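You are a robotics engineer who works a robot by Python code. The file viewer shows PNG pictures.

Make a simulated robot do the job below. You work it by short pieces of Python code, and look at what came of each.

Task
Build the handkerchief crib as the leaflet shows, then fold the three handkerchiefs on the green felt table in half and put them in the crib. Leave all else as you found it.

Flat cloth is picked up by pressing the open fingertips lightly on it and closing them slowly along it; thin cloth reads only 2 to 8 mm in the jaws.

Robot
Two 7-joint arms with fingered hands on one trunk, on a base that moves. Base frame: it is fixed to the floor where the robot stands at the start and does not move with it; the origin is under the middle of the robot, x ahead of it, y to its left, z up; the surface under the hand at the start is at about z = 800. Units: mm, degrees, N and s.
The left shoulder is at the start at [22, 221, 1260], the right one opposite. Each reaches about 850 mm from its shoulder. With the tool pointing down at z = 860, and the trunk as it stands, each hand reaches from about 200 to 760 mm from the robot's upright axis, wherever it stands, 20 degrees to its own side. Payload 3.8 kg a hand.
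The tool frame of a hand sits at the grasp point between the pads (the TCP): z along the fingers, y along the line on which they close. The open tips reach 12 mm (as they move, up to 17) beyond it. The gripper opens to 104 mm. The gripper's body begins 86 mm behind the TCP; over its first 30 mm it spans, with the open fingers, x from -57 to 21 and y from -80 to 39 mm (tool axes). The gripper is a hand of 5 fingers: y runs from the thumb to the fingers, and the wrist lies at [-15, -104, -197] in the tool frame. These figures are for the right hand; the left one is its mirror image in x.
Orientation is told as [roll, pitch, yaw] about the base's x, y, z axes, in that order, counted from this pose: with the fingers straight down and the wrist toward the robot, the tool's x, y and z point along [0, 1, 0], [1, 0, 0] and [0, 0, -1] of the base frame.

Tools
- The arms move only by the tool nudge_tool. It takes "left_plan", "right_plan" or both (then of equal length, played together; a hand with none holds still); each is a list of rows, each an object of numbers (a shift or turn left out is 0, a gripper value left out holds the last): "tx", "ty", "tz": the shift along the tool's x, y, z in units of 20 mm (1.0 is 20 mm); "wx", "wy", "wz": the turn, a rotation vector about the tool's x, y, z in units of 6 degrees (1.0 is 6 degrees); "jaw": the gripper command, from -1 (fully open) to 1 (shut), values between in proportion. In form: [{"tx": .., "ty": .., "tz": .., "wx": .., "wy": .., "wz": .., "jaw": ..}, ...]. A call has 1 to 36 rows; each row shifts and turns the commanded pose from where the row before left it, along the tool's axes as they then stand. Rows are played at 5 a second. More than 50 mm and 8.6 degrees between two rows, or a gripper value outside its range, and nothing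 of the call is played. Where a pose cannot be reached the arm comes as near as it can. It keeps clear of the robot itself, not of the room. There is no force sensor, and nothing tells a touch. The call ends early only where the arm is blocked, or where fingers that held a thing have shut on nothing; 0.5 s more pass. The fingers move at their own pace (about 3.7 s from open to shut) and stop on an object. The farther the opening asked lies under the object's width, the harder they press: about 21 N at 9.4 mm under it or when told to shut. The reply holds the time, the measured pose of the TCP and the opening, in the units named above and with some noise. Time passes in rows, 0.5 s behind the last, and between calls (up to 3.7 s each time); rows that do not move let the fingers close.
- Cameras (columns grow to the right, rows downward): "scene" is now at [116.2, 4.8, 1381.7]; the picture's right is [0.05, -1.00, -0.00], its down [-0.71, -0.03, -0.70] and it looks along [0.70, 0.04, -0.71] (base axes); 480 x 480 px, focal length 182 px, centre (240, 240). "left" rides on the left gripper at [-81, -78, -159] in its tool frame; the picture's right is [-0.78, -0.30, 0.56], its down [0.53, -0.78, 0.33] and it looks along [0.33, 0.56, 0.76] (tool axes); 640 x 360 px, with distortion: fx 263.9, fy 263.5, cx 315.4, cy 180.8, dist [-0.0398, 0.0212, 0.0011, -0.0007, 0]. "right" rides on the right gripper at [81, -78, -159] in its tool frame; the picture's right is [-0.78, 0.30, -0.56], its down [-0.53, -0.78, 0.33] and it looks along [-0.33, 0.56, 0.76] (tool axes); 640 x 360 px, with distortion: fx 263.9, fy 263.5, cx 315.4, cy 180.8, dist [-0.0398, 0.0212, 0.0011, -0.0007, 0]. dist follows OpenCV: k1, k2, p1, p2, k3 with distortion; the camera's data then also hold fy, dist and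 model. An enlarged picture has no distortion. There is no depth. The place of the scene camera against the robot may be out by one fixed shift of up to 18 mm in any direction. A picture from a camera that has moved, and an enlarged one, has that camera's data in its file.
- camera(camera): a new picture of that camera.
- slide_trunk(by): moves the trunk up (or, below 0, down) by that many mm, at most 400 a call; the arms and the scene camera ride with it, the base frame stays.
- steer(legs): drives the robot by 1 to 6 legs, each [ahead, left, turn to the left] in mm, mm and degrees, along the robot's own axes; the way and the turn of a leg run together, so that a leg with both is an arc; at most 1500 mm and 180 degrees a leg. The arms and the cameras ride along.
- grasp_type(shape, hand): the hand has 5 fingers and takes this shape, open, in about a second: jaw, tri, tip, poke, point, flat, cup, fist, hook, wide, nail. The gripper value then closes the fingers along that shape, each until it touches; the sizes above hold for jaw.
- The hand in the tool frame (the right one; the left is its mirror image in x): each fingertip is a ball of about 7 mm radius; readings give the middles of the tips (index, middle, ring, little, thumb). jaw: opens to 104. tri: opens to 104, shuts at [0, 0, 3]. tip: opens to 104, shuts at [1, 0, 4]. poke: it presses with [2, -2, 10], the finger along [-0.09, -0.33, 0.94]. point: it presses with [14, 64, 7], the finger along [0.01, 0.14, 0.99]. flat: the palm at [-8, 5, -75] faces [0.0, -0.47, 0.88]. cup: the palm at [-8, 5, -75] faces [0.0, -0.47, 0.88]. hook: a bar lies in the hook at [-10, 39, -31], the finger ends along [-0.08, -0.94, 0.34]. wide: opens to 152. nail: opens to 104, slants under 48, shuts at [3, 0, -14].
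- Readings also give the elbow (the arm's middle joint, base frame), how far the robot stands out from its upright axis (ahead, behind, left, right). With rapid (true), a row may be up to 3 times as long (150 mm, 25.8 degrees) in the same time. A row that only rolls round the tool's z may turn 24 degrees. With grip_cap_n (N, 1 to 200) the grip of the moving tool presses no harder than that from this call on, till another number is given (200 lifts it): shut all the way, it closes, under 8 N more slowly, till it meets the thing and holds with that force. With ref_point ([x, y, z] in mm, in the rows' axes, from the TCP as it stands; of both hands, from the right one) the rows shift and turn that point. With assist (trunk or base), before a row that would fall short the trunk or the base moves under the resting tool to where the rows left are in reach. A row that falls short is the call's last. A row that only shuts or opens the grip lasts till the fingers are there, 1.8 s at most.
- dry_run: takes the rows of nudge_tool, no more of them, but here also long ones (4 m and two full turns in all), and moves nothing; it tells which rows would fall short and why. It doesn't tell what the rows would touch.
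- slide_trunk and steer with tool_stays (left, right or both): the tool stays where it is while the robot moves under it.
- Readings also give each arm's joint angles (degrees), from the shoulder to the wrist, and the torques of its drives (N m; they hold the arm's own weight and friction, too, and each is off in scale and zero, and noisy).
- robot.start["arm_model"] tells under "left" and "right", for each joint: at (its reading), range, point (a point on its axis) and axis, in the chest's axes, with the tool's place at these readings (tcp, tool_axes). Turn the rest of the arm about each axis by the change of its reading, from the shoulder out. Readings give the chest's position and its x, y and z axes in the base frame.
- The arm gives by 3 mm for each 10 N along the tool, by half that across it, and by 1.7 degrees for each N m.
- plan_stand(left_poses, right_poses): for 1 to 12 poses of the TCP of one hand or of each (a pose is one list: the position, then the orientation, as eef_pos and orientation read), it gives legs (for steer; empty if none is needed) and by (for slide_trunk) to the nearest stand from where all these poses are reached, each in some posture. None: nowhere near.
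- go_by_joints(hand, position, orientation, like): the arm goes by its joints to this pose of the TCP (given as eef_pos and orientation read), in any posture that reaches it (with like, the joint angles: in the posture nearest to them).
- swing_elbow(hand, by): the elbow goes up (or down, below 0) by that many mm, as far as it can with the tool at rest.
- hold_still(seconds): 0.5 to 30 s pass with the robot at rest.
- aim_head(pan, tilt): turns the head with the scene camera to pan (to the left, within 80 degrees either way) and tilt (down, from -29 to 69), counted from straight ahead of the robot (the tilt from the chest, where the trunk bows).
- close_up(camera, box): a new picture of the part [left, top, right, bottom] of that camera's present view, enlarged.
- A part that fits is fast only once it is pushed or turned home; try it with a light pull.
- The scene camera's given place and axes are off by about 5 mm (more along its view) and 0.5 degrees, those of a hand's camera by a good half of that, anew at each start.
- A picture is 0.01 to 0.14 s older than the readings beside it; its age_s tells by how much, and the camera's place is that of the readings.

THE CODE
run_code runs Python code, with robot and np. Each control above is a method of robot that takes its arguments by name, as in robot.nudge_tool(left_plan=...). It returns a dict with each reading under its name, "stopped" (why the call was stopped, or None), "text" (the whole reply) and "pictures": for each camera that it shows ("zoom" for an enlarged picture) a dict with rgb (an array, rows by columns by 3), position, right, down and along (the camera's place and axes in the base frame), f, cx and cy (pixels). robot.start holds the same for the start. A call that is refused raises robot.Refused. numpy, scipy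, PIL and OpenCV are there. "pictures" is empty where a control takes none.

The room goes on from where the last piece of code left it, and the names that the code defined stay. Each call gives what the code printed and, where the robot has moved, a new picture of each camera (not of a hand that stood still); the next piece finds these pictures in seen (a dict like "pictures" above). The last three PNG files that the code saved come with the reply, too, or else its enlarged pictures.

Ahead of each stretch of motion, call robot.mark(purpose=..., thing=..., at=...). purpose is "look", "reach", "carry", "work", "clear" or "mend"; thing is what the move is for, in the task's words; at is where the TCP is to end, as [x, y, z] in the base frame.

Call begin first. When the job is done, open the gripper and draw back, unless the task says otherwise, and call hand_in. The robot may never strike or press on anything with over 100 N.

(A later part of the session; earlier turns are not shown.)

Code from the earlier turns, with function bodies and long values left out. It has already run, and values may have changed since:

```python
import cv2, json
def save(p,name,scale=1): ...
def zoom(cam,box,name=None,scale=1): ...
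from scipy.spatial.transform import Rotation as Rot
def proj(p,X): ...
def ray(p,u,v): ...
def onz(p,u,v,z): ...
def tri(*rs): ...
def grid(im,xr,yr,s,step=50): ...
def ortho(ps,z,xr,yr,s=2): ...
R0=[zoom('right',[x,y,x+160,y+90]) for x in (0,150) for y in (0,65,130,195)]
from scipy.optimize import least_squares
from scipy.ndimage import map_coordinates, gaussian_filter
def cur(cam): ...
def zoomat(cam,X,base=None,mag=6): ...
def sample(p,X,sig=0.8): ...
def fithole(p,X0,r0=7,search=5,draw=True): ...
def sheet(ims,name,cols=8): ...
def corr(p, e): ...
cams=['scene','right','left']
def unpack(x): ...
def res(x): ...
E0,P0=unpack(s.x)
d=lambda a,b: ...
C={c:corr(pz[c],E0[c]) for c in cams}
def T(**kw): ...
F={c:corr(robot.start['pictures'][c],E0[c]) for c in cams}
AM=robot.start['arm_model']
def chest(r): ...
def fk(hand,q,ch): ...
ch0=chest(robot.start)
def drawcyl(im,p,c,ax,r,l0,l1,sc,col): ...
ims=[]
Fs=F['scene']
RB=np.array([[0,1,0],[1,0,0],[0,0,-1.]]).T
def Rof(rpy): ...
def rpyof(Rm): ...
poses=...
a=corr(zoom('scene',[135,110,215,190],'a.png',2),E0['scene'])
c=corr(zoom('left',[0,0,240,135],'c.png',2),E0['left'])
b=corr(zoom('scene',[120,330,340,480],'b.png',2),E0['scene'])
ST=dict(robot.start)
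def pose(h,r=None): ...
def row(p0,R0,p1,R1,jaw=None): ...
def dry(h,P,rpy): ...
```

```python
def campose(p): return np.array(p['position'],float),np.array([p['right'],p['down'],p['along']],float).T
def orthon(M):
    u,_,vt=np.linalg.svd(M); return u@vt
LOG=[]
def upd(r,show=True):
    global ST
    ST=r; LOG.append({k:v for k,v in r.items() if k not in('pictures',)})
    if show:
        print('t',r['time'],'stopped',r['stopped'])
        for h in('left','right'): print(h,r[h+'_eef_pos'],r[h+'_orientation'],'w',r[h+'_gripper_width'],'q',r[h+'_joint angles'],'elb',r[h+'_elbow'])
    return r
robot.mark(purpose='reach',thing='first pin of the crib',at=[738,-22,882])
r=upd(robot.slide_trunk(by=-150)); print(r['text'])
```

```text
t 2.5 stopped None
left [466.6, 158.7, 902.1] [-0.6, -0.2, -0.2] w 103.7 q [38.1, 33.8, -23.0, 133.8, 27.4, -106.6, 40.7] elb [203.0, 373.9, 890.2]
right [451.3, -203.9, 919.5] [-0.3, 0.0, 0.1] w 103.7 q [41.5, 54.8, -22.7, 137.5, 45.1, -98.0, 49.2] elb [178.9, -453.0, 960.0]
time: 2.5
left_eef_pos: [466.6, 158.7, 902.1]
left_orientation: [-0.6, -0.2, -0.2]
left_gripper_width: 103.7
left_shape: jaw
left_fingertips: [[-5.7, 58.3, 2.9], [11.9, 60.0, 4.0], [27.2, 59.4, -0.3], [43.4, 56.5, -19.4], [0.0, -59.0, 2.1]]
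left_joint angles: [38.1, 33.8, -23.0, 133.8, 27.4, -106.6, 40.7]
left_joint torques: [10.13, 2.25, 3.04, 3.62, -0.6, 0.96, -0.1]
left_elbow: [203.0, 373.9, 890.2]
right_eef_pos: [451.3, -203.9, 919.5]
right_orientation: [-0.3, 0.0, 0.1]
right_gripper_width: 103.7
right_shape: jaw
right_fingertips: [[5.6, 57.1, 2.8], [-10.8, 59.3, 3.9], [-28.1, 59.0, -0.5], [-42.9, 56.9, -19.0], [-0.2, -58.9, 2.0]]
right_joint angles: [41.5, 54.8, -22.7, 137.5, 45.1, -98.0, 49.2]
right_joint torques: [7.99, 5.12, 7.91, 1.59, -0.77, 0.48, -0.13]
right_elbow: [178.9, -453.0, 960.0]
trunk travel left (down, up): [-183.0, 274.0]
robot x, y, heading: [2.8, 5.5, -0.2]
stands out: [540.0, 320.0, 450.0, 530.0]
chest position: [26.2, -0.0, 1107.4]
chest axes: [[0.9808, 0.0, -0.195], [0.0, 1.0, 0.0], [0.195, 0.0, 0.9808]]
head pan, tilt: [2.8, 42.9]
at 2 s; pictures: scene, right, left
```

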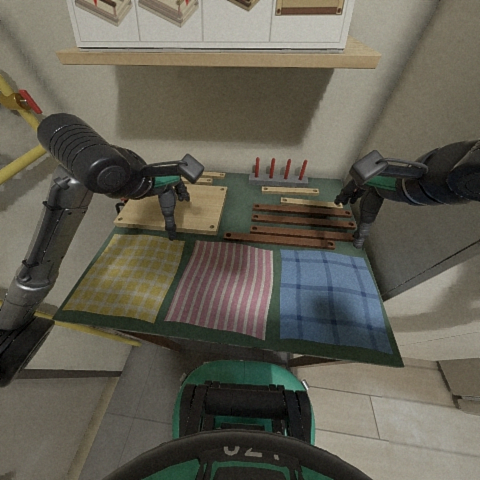

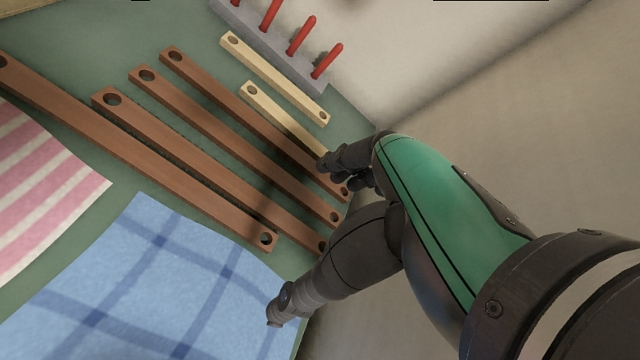

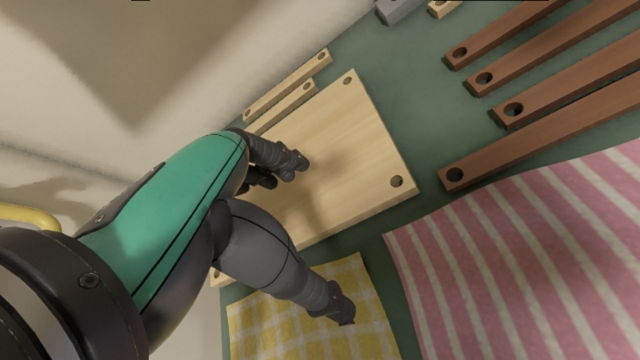

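```python
KN={k:v.copy() for k,v in P0.items()}   # known static points
def applyT(p,Tm):
    q=dict(p); q['position']=Tm[:3,:3]@np.array(p['position'])+Tm[:3,3]
    for k in('right','down','along'): q[k]=Tm[:3,:3]@np.array(p[k])
    return q
def e2T(e,c):
    Rm=Rot.from_rotvec(np.radians(e[3:])).as_matrix(); Tm=np.eye(4); Tm[:3,:3]=Rm; Tm[:3,3]=c+e[:3]-Rm@c; return Tm
EE={c:E0[c].copy() for c in cams}; BASE={}; REG=[]
def look(cam):
    BASE[cam]=cur(cam); return corr(BASE[cam],EE[cam])
def Z(cam,X,mag=6):
    z=zoomat(cam,X,corr(BASE[cam],EE[cam]),mag)
    return None if z is None else corr(z,EE[cam])
def register(cam,keys=None,skip=(),search=4,sig=(1.5,.25),name=None,ims=None):
    look(cam); ob=[]; own=ims is None; ims=[] if own else ims
    for k in (keys or KN):
        if k in skip: continue
        X=KN[k]; z=Z(cam,X)
        if z is None: continue
        uv=proj(z,X); h,w=z['rgb'].shape[:2]
        if not(25<uv[0]<w-25 and 25<uv[1]<h-25): continue
        r0=6.47 if k[0]=='B' else 7.17
        Xf,r,im=fithole(z,X,r0,search=search); ok=abs(r-r0)<.2
        cv2.putText(im,cam[0]+' '+k+('' if ok else ' x'),(2,14),0,.5,(255,255,255),1); ims.append(im)
        if ok: ob.append((k,z,proj(z,Xf)))
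    def res(e):
        o=[]
        for k,z,uv in ob:
            q=corr(z,e); o+=list((proj(q,KN[k])-uv)*np.linalg.norm(KN[k]-q['position'])/z['f']/.07)
        return np.r_[o,e[:3]/sig[0],e[3:]/sig[1]]
    e=np.zeros(6)
    while True:
        s=least_squares(res,e,loss='soft_l1',f_scale=3); e=s.x
        rr=np.linalg.norm(s.fun[:-6].reshape(-1,2),axis=1)*.07 if ob else np.zeros(0)
        if len(ob)>2 and rr.max()>.4: print('drop',ob[rr.argmax()][0],rr.max().round(2)); ob.pop(rr.argmax())
        else: break
    EE[cam]=np.r_[EE[cam][:3]+e[:3],np.degrees((Rot.from_rotvec(np.radians(e[3:]))*Rot.from_rotvec(np.radians(EE[cam][3:]))).as_rotvec())]
    print(cam,'E',EE[cam],[o[0] for o in ob],rr)
    REG.append((cam,{k:v for k,v in BASE[cam].items() if k!='rgb'},EE[cam].copy(),[(k,{a:b for a,b in z.items() if a!='rgb'},uv) for k,z,uv in ob],LOG[-1]))
    if own and name and ims: sheet(ims,name)
for c in cams: register(c,search=6,sig=(3,.4),name=c+'.png')
for h in('left','right'):
    for r in(robot.start,ST):
        p,Rm=pose(h,r); c,Rc=campose(robot.start['pictures'][h] if r is robot.start else BASE[h]); print(h,Rm.T@(c-p),np.degrees(Rot.from_matrix(Rm.T@Rc).as_rotvec()))
```

```text
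scene E [11.27  2.83 -3.89  0.1  -0.39 -0.32] ['Bfr', 'Bnl', 'Bnr', 'L1a', 'L1b', 'L2a', 'L3a', 'L3b', 'L4a', 'L4b', 'S1a', 'S1b', 'S2a', 'S2b', 'S3b', 'S4b'] [0.02 0.02 0.04 0.05 0.02 0.02 0.02 0.05 0.02 0.1  0.04 0.05 0.03 0.05 0.02 0.04]
drop S1b 6.09
right E [-1.99 -0.54  2.44  0.32 -0.33 -0.15] ['L1b', 'L2a', 'L2b', 'L3a', 'L3b', 'L4a', 'L4b', 'S1a', 'S2a', 'S2b'] [0.09 0.03 0.06 0.02 0.02 0.04 0.04 0.02 0.02 0.05]
left E [ 1.23 -0.46 -0.42  0.24  0.    0.22] ['Bfr', 'Bnl', 'Bnr', 'L1a', 'L2a', 'L3a', 'L4a', 'S3b', 'S4a', 'S4b'] [0.05 0.02 0.05 0.07 0.02 0.02 0.01 0.03 0.07 0.05]
left [ -81.    -78.06 -159.06] [ -38.62  -38.5  -143.66]
left [ -81.05  -78.06 -159.43] [ -38.6  -38.4 -143.7]
right [  80.73  -76.41 -158.3 ] [-38.63  38.46 143.6 ]
right [  81.01  -76.36 -158.33] [-38.64  38.45 143.58]
at 2 s; pictures: scene.png, right.png, left.png
```

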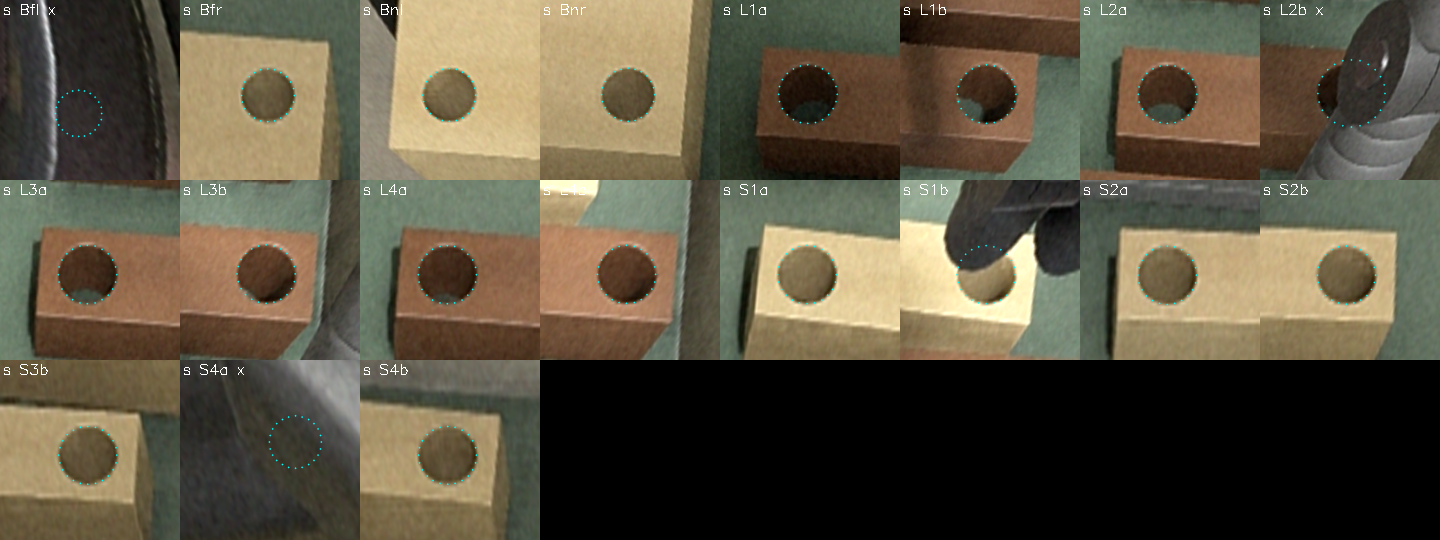

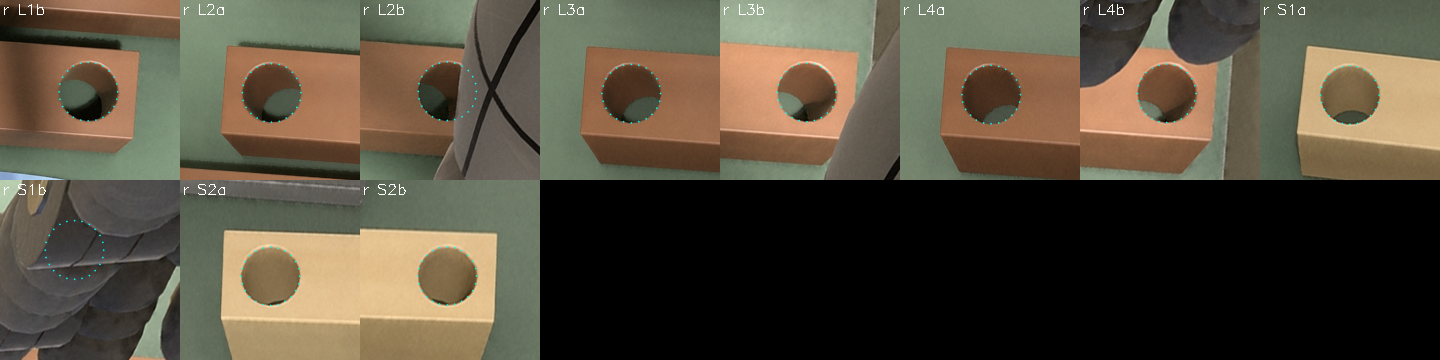

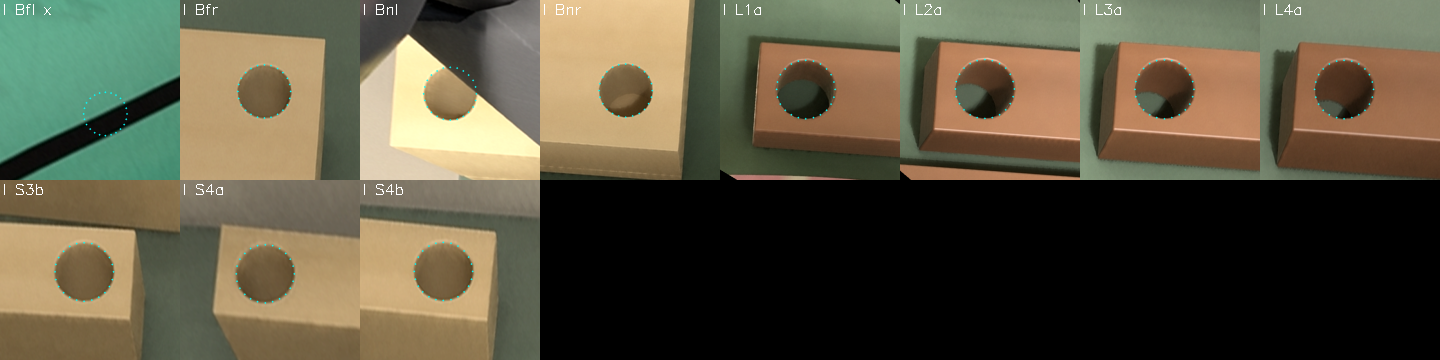

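```python
PIN=dict(r=6.0,rt=3.5,c=5.0,L=90.)
TH=np.linspace(0,2*np.pi,48,endpoint=False)
def pinverts(top,u,sh):
    u=u/np.linalg.norm(u); e1=np.cross(u,[0,1,0]); e1/=np.linalg.norm(e1); e2=np.cross(u,e1)
    ring=np.cos(TH)[:,None]*e1+np.sin(TH)[:,None]*e2
    return np.vstack([top-u*s+ring*r for s,r in((0,sh['rt']),(sh['c'],sh['r']),(sh['L']-sh['c'],sh['r']),(sh['L'],sh['rt']))])
def redness(p):
    if '_red' not in p:
        g=gaussian_filter(p['rgb'].astype(float),(.7,.7,0)); p['_g']=g
        p['_red']=(g[...,0]-.5*(g[...,1]+g[...,2]))/(g[...,0]+8)
    return p['_red']
def pinedges(p,top,u,sh,rng,smin,smax,thr=.5):
    V=pinverts(top,u,sh); uv=proj(p,V); hull=cv2.convexHull(uv.astype(np.float32))[:,0].astype(float)
    c=hull.mean(0); red=redness(p); h,w=red.shape; out=[]
    ax=proj(p,top-np.outer(np.linspace(-8,sh['L']+8,120),u)); sv=np.linspace(-8,sh['L']+8,120)
    pxmm=p['f']/((top-u*sh['L']/2-p['position'])@p['along'])
    seg=np.roll(hull,-1,0)-hull; ln=np.linalg.norm(seg,axis=1); cum=np.r_[0,np.cumsum(ln)]
    t=np.arange(-rng*pxmm-2,rng*pxmm+2.01,.25)
    for d in np.arange(0,cum[-1],max(1.5,pxmm*.6)):
        i=np.searchsorted(cum,d,'right')-1; q=hull[i]+seg[i]*(d-cum[i])/ln[i]; n=np.array([seg[i][1],-seg[i][0]])/ln[i]
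        if n@(q-c)<0: n=-n
        s=sv[np.linalg.norm(ax-q,axis=1).argmin()]
        if not smin<=s<=smax: continue
        P=q+t[:,None]*n
        if P.min()<2 or P[:,0].max()>w-2 or P[:,1].max()>h-2: continue
        co=[P[:,1]-.5,P[:,0]-.5]; v=map_coordinates(red,co,order=1)
        k=np.where((v[:-1]>=thr*.9)&(v[1:]<thr*.9))[0]
        if len(k)==0: continue
        k=k[np.abs(t[k]).argmin()]
        ki,ko=max(k-10,0),min(k+10,len(t)-1)
        if v[ki]<thr or v[ko]>thr*.85: continue
        col=np.stack([map_coordinates(p['_g'][...,j],co,order=1) for j in range(3)],-1)
        dc=col[ki]-col[ko]; f=(col[ki:ko+1]-col[ko])@dc/(dc@dc)
        kk=np.where((f[:-1]>=.5)&(f[1:]<.5))[0]
        if len(kk)==0: continue
        kk=kk[0]; te=t[ki+kk]+.25*(f[kk]-.5)/(f[kk]-f[kk+1])
        out.append(np.r_[q+te*n,n,1/pxmm])
    return np.array(out).reshape(-1,5)
def fitpin(ps,top,u=(0,0,1),smin=-10,smax=200,free=(),rngs=(5,3,1.5,.8,.5),name=None,prior=30):
    top=np.array(top,float); u=np.array(u,float); u/=np.linalg.norm(u); sh=dict(PIN); top0=top.copy()
    for rng in rngs:
        ed=[pinedges(p,top,u,sh,rng,smin,smax) for p in ps]
        fr=free if rng<2 else ()
        def un(x):
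            s=dict(sh); s.update({k:x[5+i] for i,k in enumerate(fr)}); uu=np.array([x[3],x[4],1.]); return x[:3],uu/np.linalg.norm(uu),s
        def res(x):
            V=pinverts(*un(x)); o=[(x[:3]-top0)/prior*.15,x[3:5]*.5]
            for p,e in zip(ps,ed):
                if len(e): o.append(((e[:,:2]*e[:,2:4]).sum(1)-(proj(p,V)@e[:,2:4].T).max(0))*e[:,4])
            return np.concatenate(o)
        s=least_squares(res,np.r_[top,u[:2]/u[2],[sh[k] for k in fr]],loss='cauchy',f_scale=max(.12,rng/4)); top,u,sh=un(s.x)
    ims=[]
    for p,e in zip(ps,ed):
        uv=proj(p,pinverts(top,u,sh)); im=np.ascontiguousarray(np.clip(p['rgb']*1.4,0,255).astype(np.uint8)); c=uv.mean(0); hw=max(np.ptp(uv,axis=0))*.75; k=440/(2*hw)
        im=cv2.warpAffine(im,np.array([[k,0,-k*(c[0]-hw-.5)-.5],[0,k,-k*(c[1]-hw-.5)-.5]]),(440,440),flags=cv2.INTER_CUBIC)
        cv2.polylines(im,[(cv2.convexHull(((uv-c+hw)*k-.5).astype(np.float32))*16).astype(np.int32)],True,(0,255,255),1,cv2.LINE_AA,4)
        for q in e[::2]: cv2.circle(im,tuple(((q[:2]-c+hw)*k).astype(int).tolist()),1,(255,255,0),-1)
        ims.append(im)
    if name: sheet(ims,name)
    print('pin top',top,'bot',top-u*sh['L'],'lean',np.degrees(u[:2]),{k:round(sh[k],2) for k in free},'n',[len(e) for e in ed],'med',np.median(np.abs(s.fun)).round(3))
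    return top,u,sh,ims
PINS={}; allim=[]
for i,tp in enumerate([(738,-21,893),(734.2,-71,893),(730.5,-120,893),(728.8,-169.6,892)],1):
    ps=[Z('scene',np.array(tp)-[0,0,35]),C['right'] if i>1 else corr(R0[4],E0['right'])]+([C['left']] if i<3 else [])
    t,u,sh,ims=fitpin(ps,tp,(-.045,0,1),smax=62,free=('r','rt','c')); PINS[i]=(t,u); allim+=ims
sheet(allim,'a.png',4)
```

```text
pin top [740.96 -21.81 890.74] bot [742.56 -22.02 800.76] lean [-1.02  0.13] {'r': np.float64(5.7), 'rt': np.float64(3.63), 'c': np.float64(4.29)} n [149, 153, 163] med 0.098
pin top [737.34 -71.43 890.68] bot [738.22 -71.41 800.68] lean [-0.56 -0.01] {'r': np.float64(5.74), 'rt': np.float64(3.59), 'c': np.float64(4.5)} n [151, 148, 175] med 0.062
pin top [ 730.46 -120.56  892.95] bot [ 738.46 -121.55  803.31] lean [-5.09  0.63] {'r': np.float64(5.86), 'rt': np.float64(3.49), 'c': np.float64(5.0)} n [149, 133] med 0.175
pin top [ 729.46 -170.53  890.95] bot [ 728.19 -169.67  800.96] lean [ 0.81 -0.55] {'r': np.float64(5.73), 'rt': np.float64(3.7), 'c': np.float64(4.44)} n [160, 136] med 0.066
at 2 s; pictures: a.png
```

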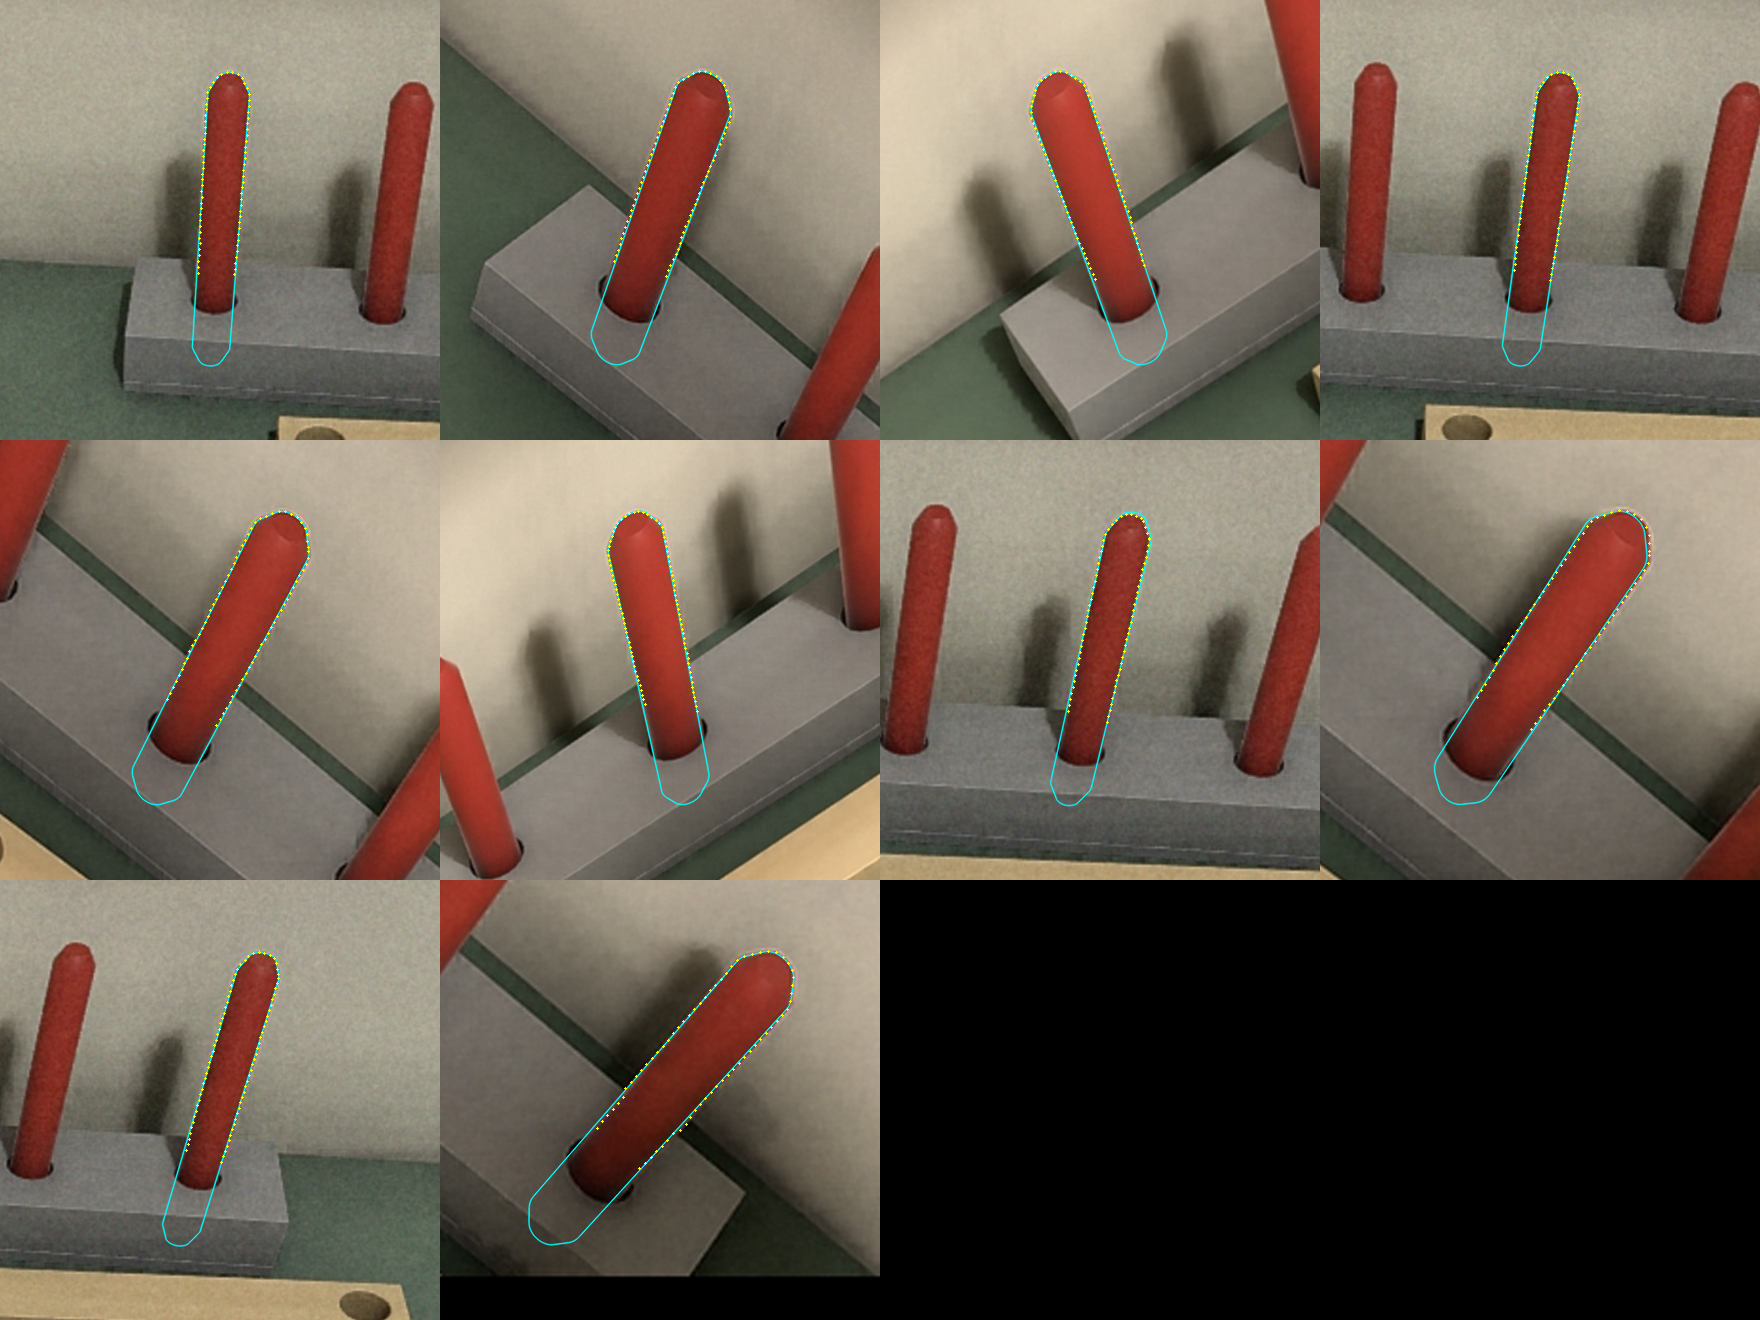

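```python
PIN.update(r=5.75,rt=3.6,c=4.4,L=85.)
XC={'left':(np.array([-81.0,-78.06,-159.25]),Rot.from_rotvec(np.radians([-38.61,-38.45,-143.68])).as_matrix()),
    'right':(np.array([80.87,-76.39,-158.3]),Rot.from_rotvec(np.radians([-38.63,38.45,143.59])).as_matrix())}
def toolof(h,p):
    c,Rc=campose(p); Rm=orthon(Rc)@XC[h][1].T; return c-Rm@XC[h][0],Rm
def told(h): return toolof(h,cur(h))
def J(w): return float(np.clip(1-2*w/104.,-1,1))
def asR(o): return o if np.shape(o)==(3,3) else Rof(o)
def build(p,Rm,wps,smooth=True):
    # wps: (pos or None, rpy/R or None, rows or None, jaw or None)
    P=[np.array(p,float)];Q=[Rot.from_matrix(Rm)];JW=[None]
    for w in wps:
        w=list(w)+[None]*(4-len(w)); p1=P[-1] if w[0] is None else np.array(w[0],float); q1=Q[-1] if w[1] is None else Rot.from_matrix(asR(w[1]))
        p0,q0=P[-1],Q[-1]; rv=(q1*q0.inv()).as_rotvec()
        n=w[2] or max(1,int(np.ceil(max(np.linalg.norm(p1-p0)/28,np.degrees(np.linalg.norm(rv))/7))))
        for i in range(1,n+1): P.append(p0+(p1-p0)*i/n); Q.append(Rot.from_rotvec(rv*i/n)*q0); JW.append(w[3])
    if smooth and len(P)>2:
        P=[P[0]]+P+[P[-1]]; Q=[Q[0]]+Q+[Q[-1]]; JW=JW+[JW[-1]]
        P=[(P[i]+P[i+1])/2 for i in range(len(P)-1)]; Q=[Rot.from_rotvec((Q[i+1]*Q[i].inv()).as_rotvec()/2)*Q[i] for i in range(len(Q)-1)]
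    rows=[row(P[i-1],Q[i-1].as_matrix(),P[i],Q[i].as_matrix(),JW[i]) for i in range(1,len(P))]
    return rows,P,Q
def wallx(y): return 785+0.076*y
def shelfx(y): return 572+0.076*y
def shelfclear(P,Q,h):
    m=1e9; sx=1 if h=='left' else -1
    for p,q in zip(P,Q):
        Rm=q.as_matrix()
        for loc,rad in(([15*sx,-104,-197],42),([15*sx,-71,-153],42),([-81*sx,-78,-159],24)):
            w=p+Rm@np.array(loc,float)
            d=np.linalg.norm([max(shelfx(w[1])-w[0],0),max(-185-w[1],w[1]-345,0),max(1128-w[2],0)])-rad; m=min(m,d)
    return round(m,1)
def go(left=None,right=None,dryrun=False,smooth=True,show=True,start={},**kw):
    pl={}
    for h,w in(('left',left),('right',right)):
        if w:
            p,Rm=start[h] if h in start else told(h); rows,P,Q=build(p,Rm,w,smooth); pl[h+'_plan']=rows; sc=shelfclear(P,Q,h)
            if show: print(h,'rows',len(rows),'shelf clearance',sc)
            if sc<0 and not dryrun: raise Exception('shelf')
    n=max(len(v) for v in pl.values())
    for k in pl: pl[k]=pl[k]+[{'tx':0.}]*(n-len(pl[k]))
    d=robot.dry_run(**{k:v[:36] for k,v in pl.items()})
    if dryrun or 'fall short' in d['text']:
        print(d['text'])
        if dryrun: return
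        raise Exception('reach')
    for i in range(0,n,36):
        r=upd(robot.nudge_tool(**{k:v[i:i+36] for k,v in pl.items()},**kw),show)
        if r['stopped']: print(r['text']); break
    return r
robot.mark(purpose='reach',thing='first pin of the crib',at=[741,-22,866])
r=go(left=[([600,95,905],[0,-9,-4.3],6,J(28)),([706,40,880],[0,-15,-4.3],7,J(28))])
print(ST['left_fingertips'],ST['chest position'],told('left')[0],rpyof(told('left')[1]))
```

```text
left rows 14 shelf clearance 44.2
t 5.8 stopped None
left [706.5, 39.6, 876.6] [0.0, -14.7, -4.7] w 27.3 q [64.1, 11.7, -43.7, 78.3, 12.8, -69.0, 37.0] elb [310.1, 259.9, 941.9]
right [451.7, -203.7, 918.3] [-0.4, 0.1, 0.1] w 103.7 q [41.3, 54.9, -22.8, 137.4, 45.0, -97.8, 49.2] elb [177.9, -452.8, 960.0]
[[-5.5, 20.8, 3.9], [11.5, 21.6, 4.7], [27.1, 22.0, 0.1], [41.7, 23.8, -11.9], [-0.1, -22.0, 3.0]] [26.6, -0.0, 1107.9] [706.46  39.49 876.56] [  0.04 -14.67  -4.69]
at 6 s; pictures: scene, left
```

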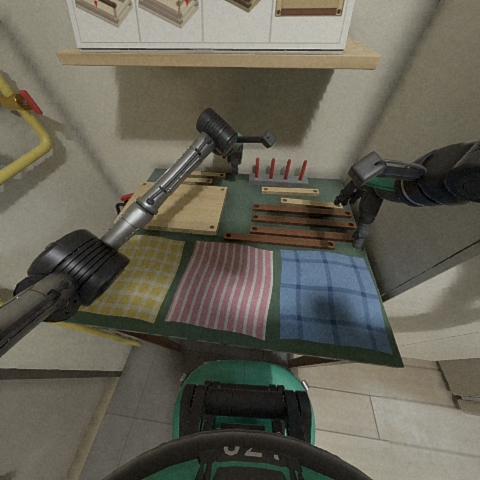

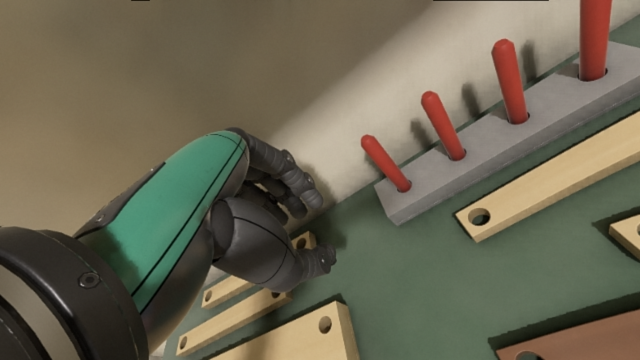

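```python
ims=[]
register('left',search=5,sig=(2.5,.35),ims=ims,skip=('Bfl','Bnl','Bnr')); register('scene',ims=ims,skip=('L2b','S1b'))
def wtool(h): return toolof(h,corr(BASE[h],EE[h]))
def planeview(ps,o,ex,ey,xr,yr,s=5):
    if isinstance(ps,dict): ps=[ps]
    a=xr[0]+(np.arange(int((xr[1]-xr[0])*s))+.5)/s; b=yr[0]+(np.arange(int((yr[1]-yr[0])*s))+.5)/s
    X=o+a[None,:,None]*ex+b[:,None,None]*ey; out=np.zeros(X.shape,np.uint8)
    for p in ps:
        uv=proj(p,X).astype(np.float32); h,w=p['rgb'].shape[:2]; m=(uv[...,0]>1)&(uv[...,0]<w-1)&(uv[...,1]>1)&(uv[...,1]<h-1)
        out[m]=cv2.remap(p['rgb'],uv[...,0]-.5,uv[...,1]-.5,cv2.INTER_CUBIC)[m]
    out=np.ascontiguousarray(np.clip(out*1.6,0,255).astype(np.uint8)); g=out.copy()
    for v in range(int(np.ceil(xr[0]/10))*10,int(xr[1]),10): cv2.line(g,(int((v-xr[0])*s),0),(int((v-xr[0])*s),out.shape[0]),(0,255,255),1); cv2.putText(out,str(v),(int((v-xr[0])*s)+2,12),0,.4,(255,255,255),1)
    for v in range(int(np.ceil(yr[0]/10))*10,int(yr[1]),10): cv2.line(g,(0,int((v-yr[0])*s)),(out.shape[1],int((v-yr[0])*s)),(0,255,255),1); cv2.putText(out,str(v),(2,int((v-yr[0])*s)-2),0,.4,(255,255,255),1)
    return cv2.addWeighted(out,.75,g,.25,0)
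def tipsview(h,cam,mag=4,sc=2,gain=1.8,at=(0,0,-10)):
    p,Rm=wtool(h); z=Z(cam,p+Rm@np.array(at,float),mag); im=cv2.resize(np.clip(z['rgb']*gain,0,255).astype(np.uint8),None,fx=sc,fy=sc,interpolation=cv2.INTER_CUBIC)
    for f in ST[h+'_fingertips']:
        X=p+Rm@np.array(f); u,v=proj(z,X)*sc; rr=7*z['f']*sc/((X-z['position'])@z['along']); cv2.circle(im,(int(u),int(v)),int(rr),(0,255,255),1,cv2.LINE_AA); cv2.circle(im,(int(u),int(v)),2,(0,255,255),-1)
    return im,z
p,Rm=wtool('left'); print(p,rpyof(Rm))
im,zl=tipsview('left','left',2.4); save(im,'a.png')
im2,zs=tipsview('left','scene',6,at=(0,0,-30)); save(im2,'b.png')
save(planeview(zl,p+Rm@[-6,0,0],Rm[:,1],Rm[:,2],(-80,80),(-110,30),6),'c.png')
```

```text
left E [ 1.1   1.73 -0.24  0.16  0.03  0.43] ['Bfr', 'S2a', 'S3b', 'S4a', 'S4b'] [0.05 0.01 0.1  0.02 0.07]
scene E [10.99  2.86 -3.59  0.09 -0.41 -0.33] ['Bfl', 'Bfr', 'Bnr', 'L1a', 'L1b', 'L2a', 'L3a', 'L3b', 'L4a', 'L4b', 'S1a', 'S2a', 'S2b', 'S3b', 'S4b'] [0.07 0.07 0.01 0.05 0.03 0.02 0.02 0.04 0.02 0.07 0.04 0.03 0.07 0.07 0.08]
[706.96  42.52 876.47] [  0.21 -14.63  -4.3 ]
at 6 s; pictures: a.png, b.png, c.png
```

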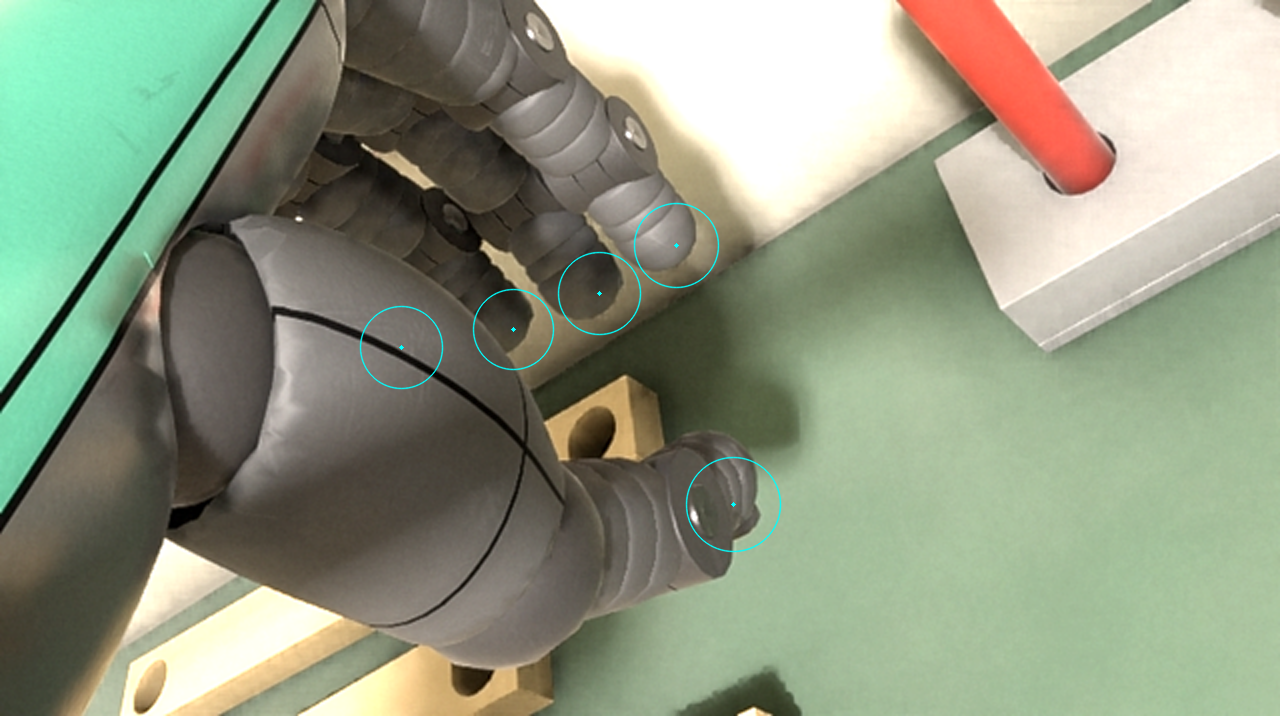

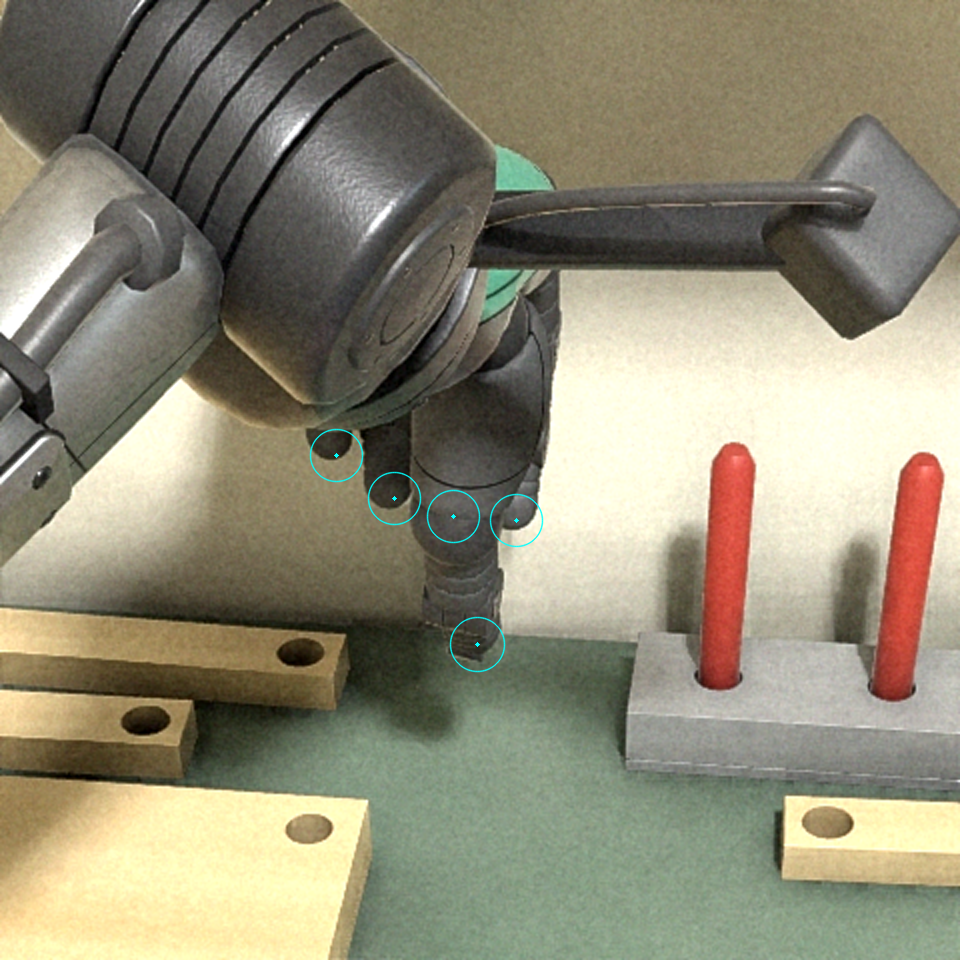

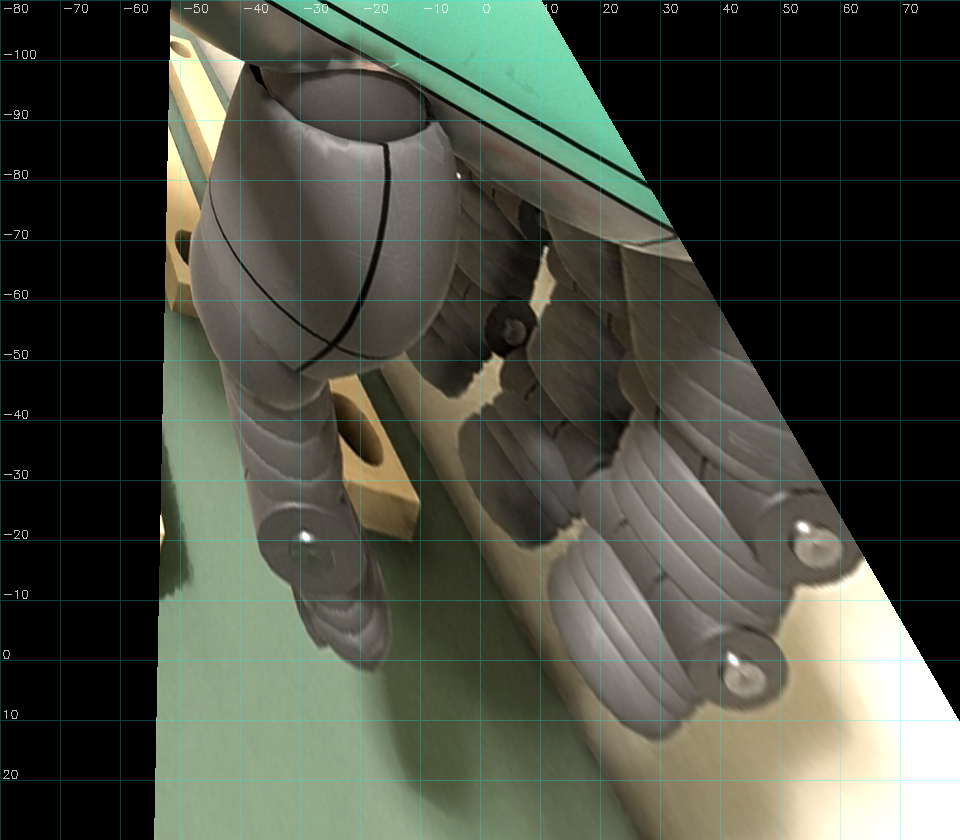

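```python
Lc=[Z('left',[785,-30,840],3),Z('left',[778,-110,850],3)]; Sc=Z('scene',[780,-70,840],6)
ex=np.array([-.076,-1,0])/np.hypot(1,.076); ez=np.array([0,0,-1.])
def wv(ps,dx):
    o=np.array([wallx(0)+dx,0,0]); a=np.arange(-20,190,.5); b=np.arange(-900,-800,.5)
    X=o+a[None,:,None]*ex+b[:,None,None]*ez; out=np.zeros(X.shape,np.uint8)
    for p in ps:
        uv=proj(p,X).astype(np.float32); h,w=p['rgb'].shape[:2]; m=(uv[...,0]>1)&(uv[...,0]<w-1)&(uv[...,1]>1)&(uv[...,1]<h-1)
        out[m]=cv2.remap(p['rgb'],uv[...,0]-.5,uv[...,1]-.5,cv2.INTER_CUBIC)[m]
    out=np.ascontiguousarray(np.clip(out*1.4,0,255).astype(np.uint8))
    for u in range(0,out.shape[1],40): out[::4,u]=(0,255,255)
    for v in range(0,out.shape[0],40): out[v,::4]=(0,255,255)
    cv2.putText(out,str(dx),(2,14),0,.6,(0,0,255),2); return out
sheet([wv(ps,dx) for ps in([Sc],[corr(BASE['left'],EE['left'])],[C['left']]) for dx in(0,8,16,24)],'a.png',4)
save(np.clip(Lc[0]['rgb']*1.3,0,255).astype(np.uint8),'b.png',2)
zoom('scene',[290,140,370,220],'c.png',2);
```

```text
at 6 s; pictures: a.png, b.png, c.png
```

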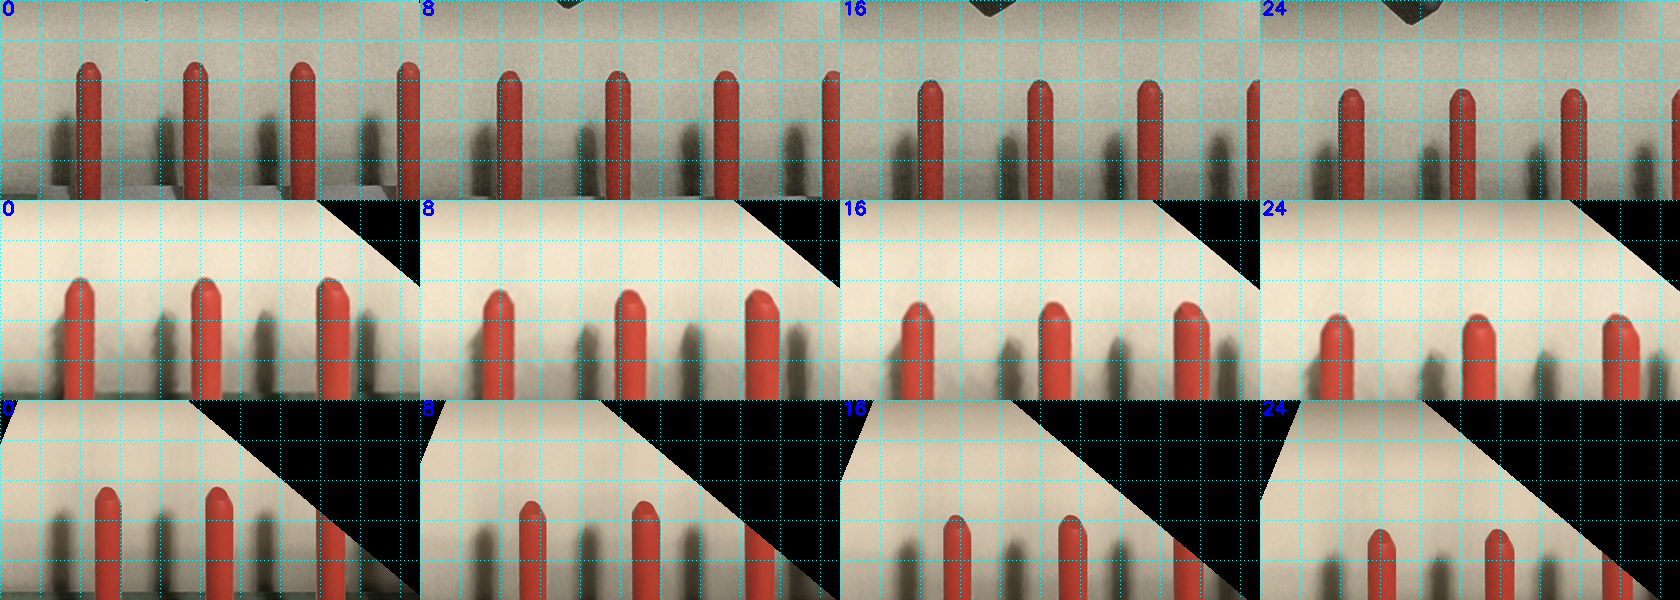

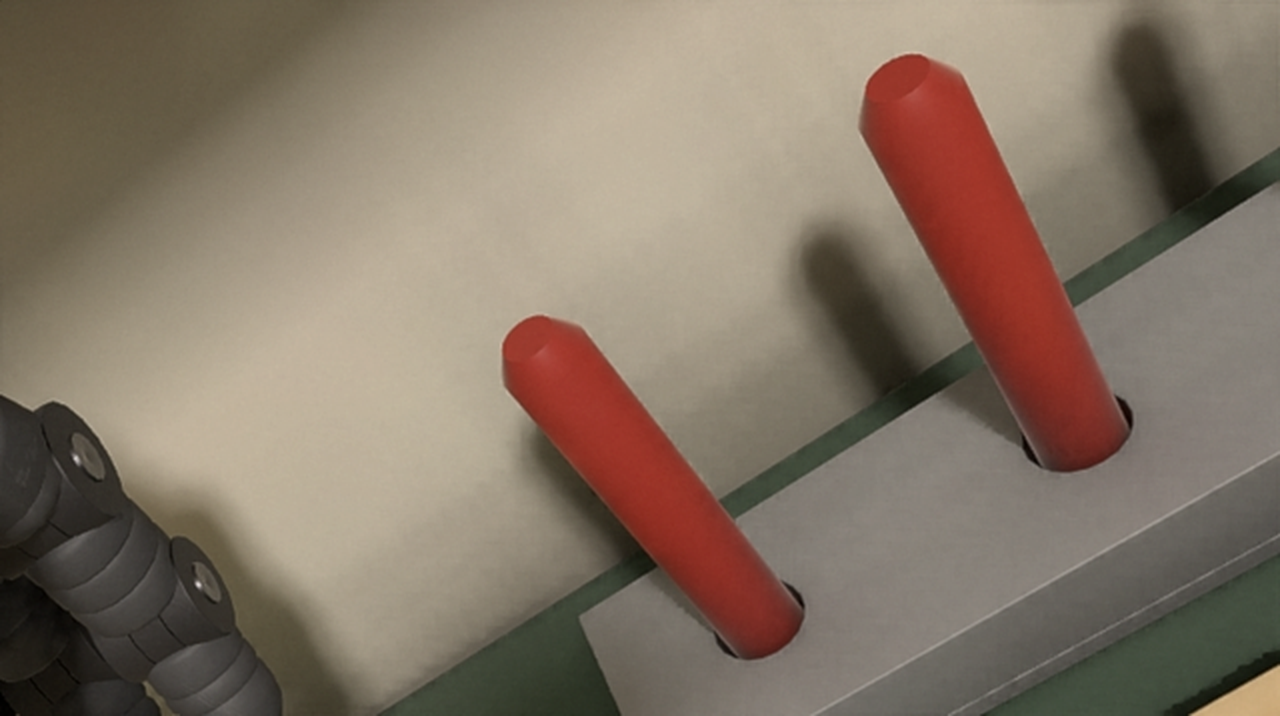

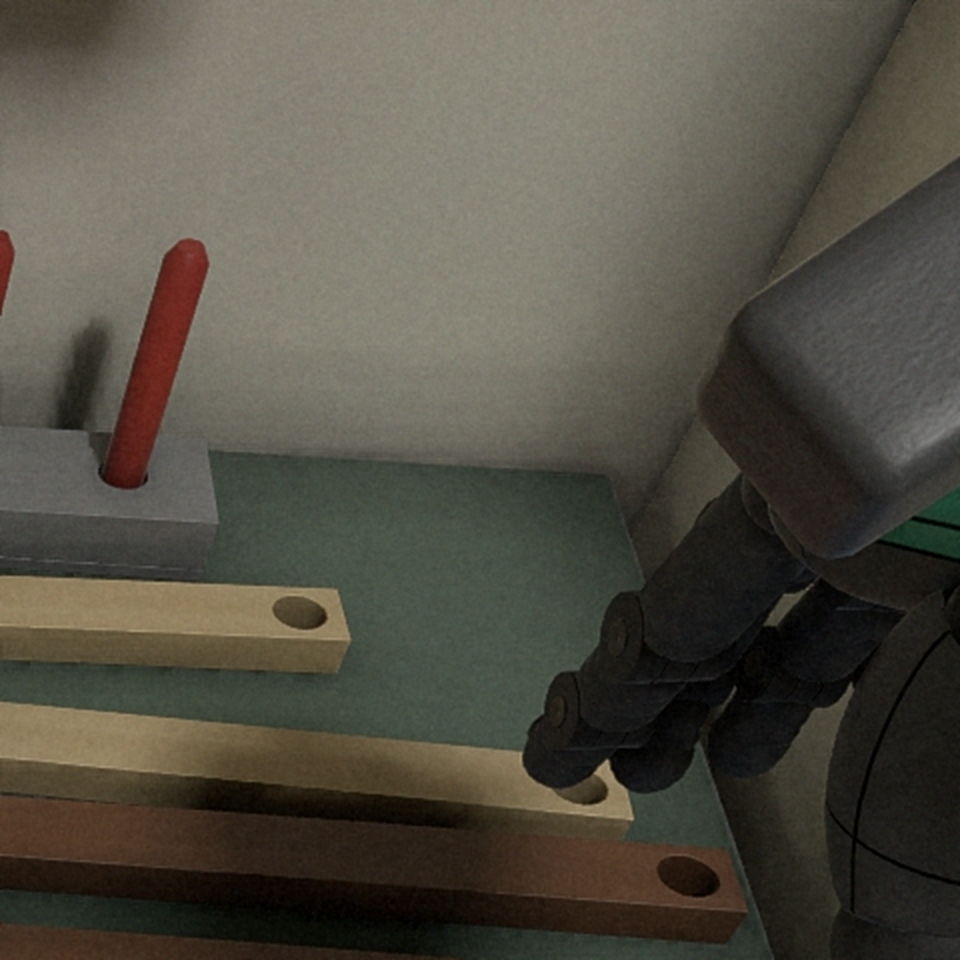

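```python
def wallx(y): return 790+0.076*y
PINS={1:(741.4,-21.8),2:(737.5,-71.4),3:(733.7,-121.0),4:(729.9,-170.6)}
def wnow(h):
    look(h); return wtool(h)
def gow(left=None,right=None,**kw):
    st={h:wnow(h) for h,w in(('left',left),('right',right)) if w}
    return go(left=left,right=right,start=st,**kw)
def intool(h,X):
    p,Rm=wtool(h); return Rm.T@(np.array(X,float)-p)
def pin_in_tool(h,top,u,z=3.5):
    p,Rm=wtool(h); t=Rm.T@(np.array(top,float)-p); ut=Rm.T@np.array(u,float); s=(z-t[2])/ut[2]
    return t+s*ut,-s
Rg=Rof([0,-16,-4.3])
tg=np.r_[PINS[1],865]-Rg@[3.3,2.2,3.5]; print(tg)
r=gow(left=[(tg+[0,30,1],Rg,3,J(22)),(tg,Rg,3,J(22))])
ims=[]
register('left',ims=ims,skip=('Bfl','Bnl','Bnr')); register('scene',ims=ims,skip=('L2b','S1b'))
print(wtool('left')[0],rpyof(wtool('left')[1]),pin_in_tool('left',np.r_[PINS[1],890.7],[0,0,1]))
im,zl=tipsview('left','left',2.4); save(im,'a.png')
im2,zs=tipsview('left','scene',6,at=(0,0,-10)); save(im2,'b.png')
```

```text
[738.08 -24.86 867.76]
left rows 7 shelf clearance 47.2
t 7.6 stopped None
left [737.7, -29.0, 868.1] [0.1, -16.0, -4.3] w 24.2 q [70.6, -1.2, -46.3, 58.9, 6.9, -62.0, 40.5] elb [327.0, 193.2, 968.9]
right [452.0, -203.9, 918.4] [-0.3, 0.1, 0.1] w 103.7 q [41.3, 54.8, -22.8, 137.4, 45.0, -97.9, 49.2] elb [177.9, -452.8, 960.0]
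left E [ 1.05  2.65 -0.13  0.11 -0.    0.46] ['S2a', 'S3b', 'S4a', 'S4b'] [0.03 0.05 0.04 0.03]
scene E [10.85  2.96 -3.84  0.09 -0.42 -0.33] ['Bfl', 'Bfr', 'Bnr', 'L1a', 'L1b', 'L2a', 'L3a', 'L3b', 'L4a', 'L4b', 'S1a', 'S2a', 'S2b', 'S4a', 'S4b'] [0.05 0.06 0.02 0.04 0.05 0.02 0.04 0.03 0.03 0.05 0.02 0.03 0.04 0.04 0.04]
[738.07 -25.22 868.42] [  0.28 -15.97  -3.89] (array([3.62, 2.22, 3.5 ]), np.float64(25.017847361479507))
at 8 s; pictures: scene, left, a.png, b.png
```

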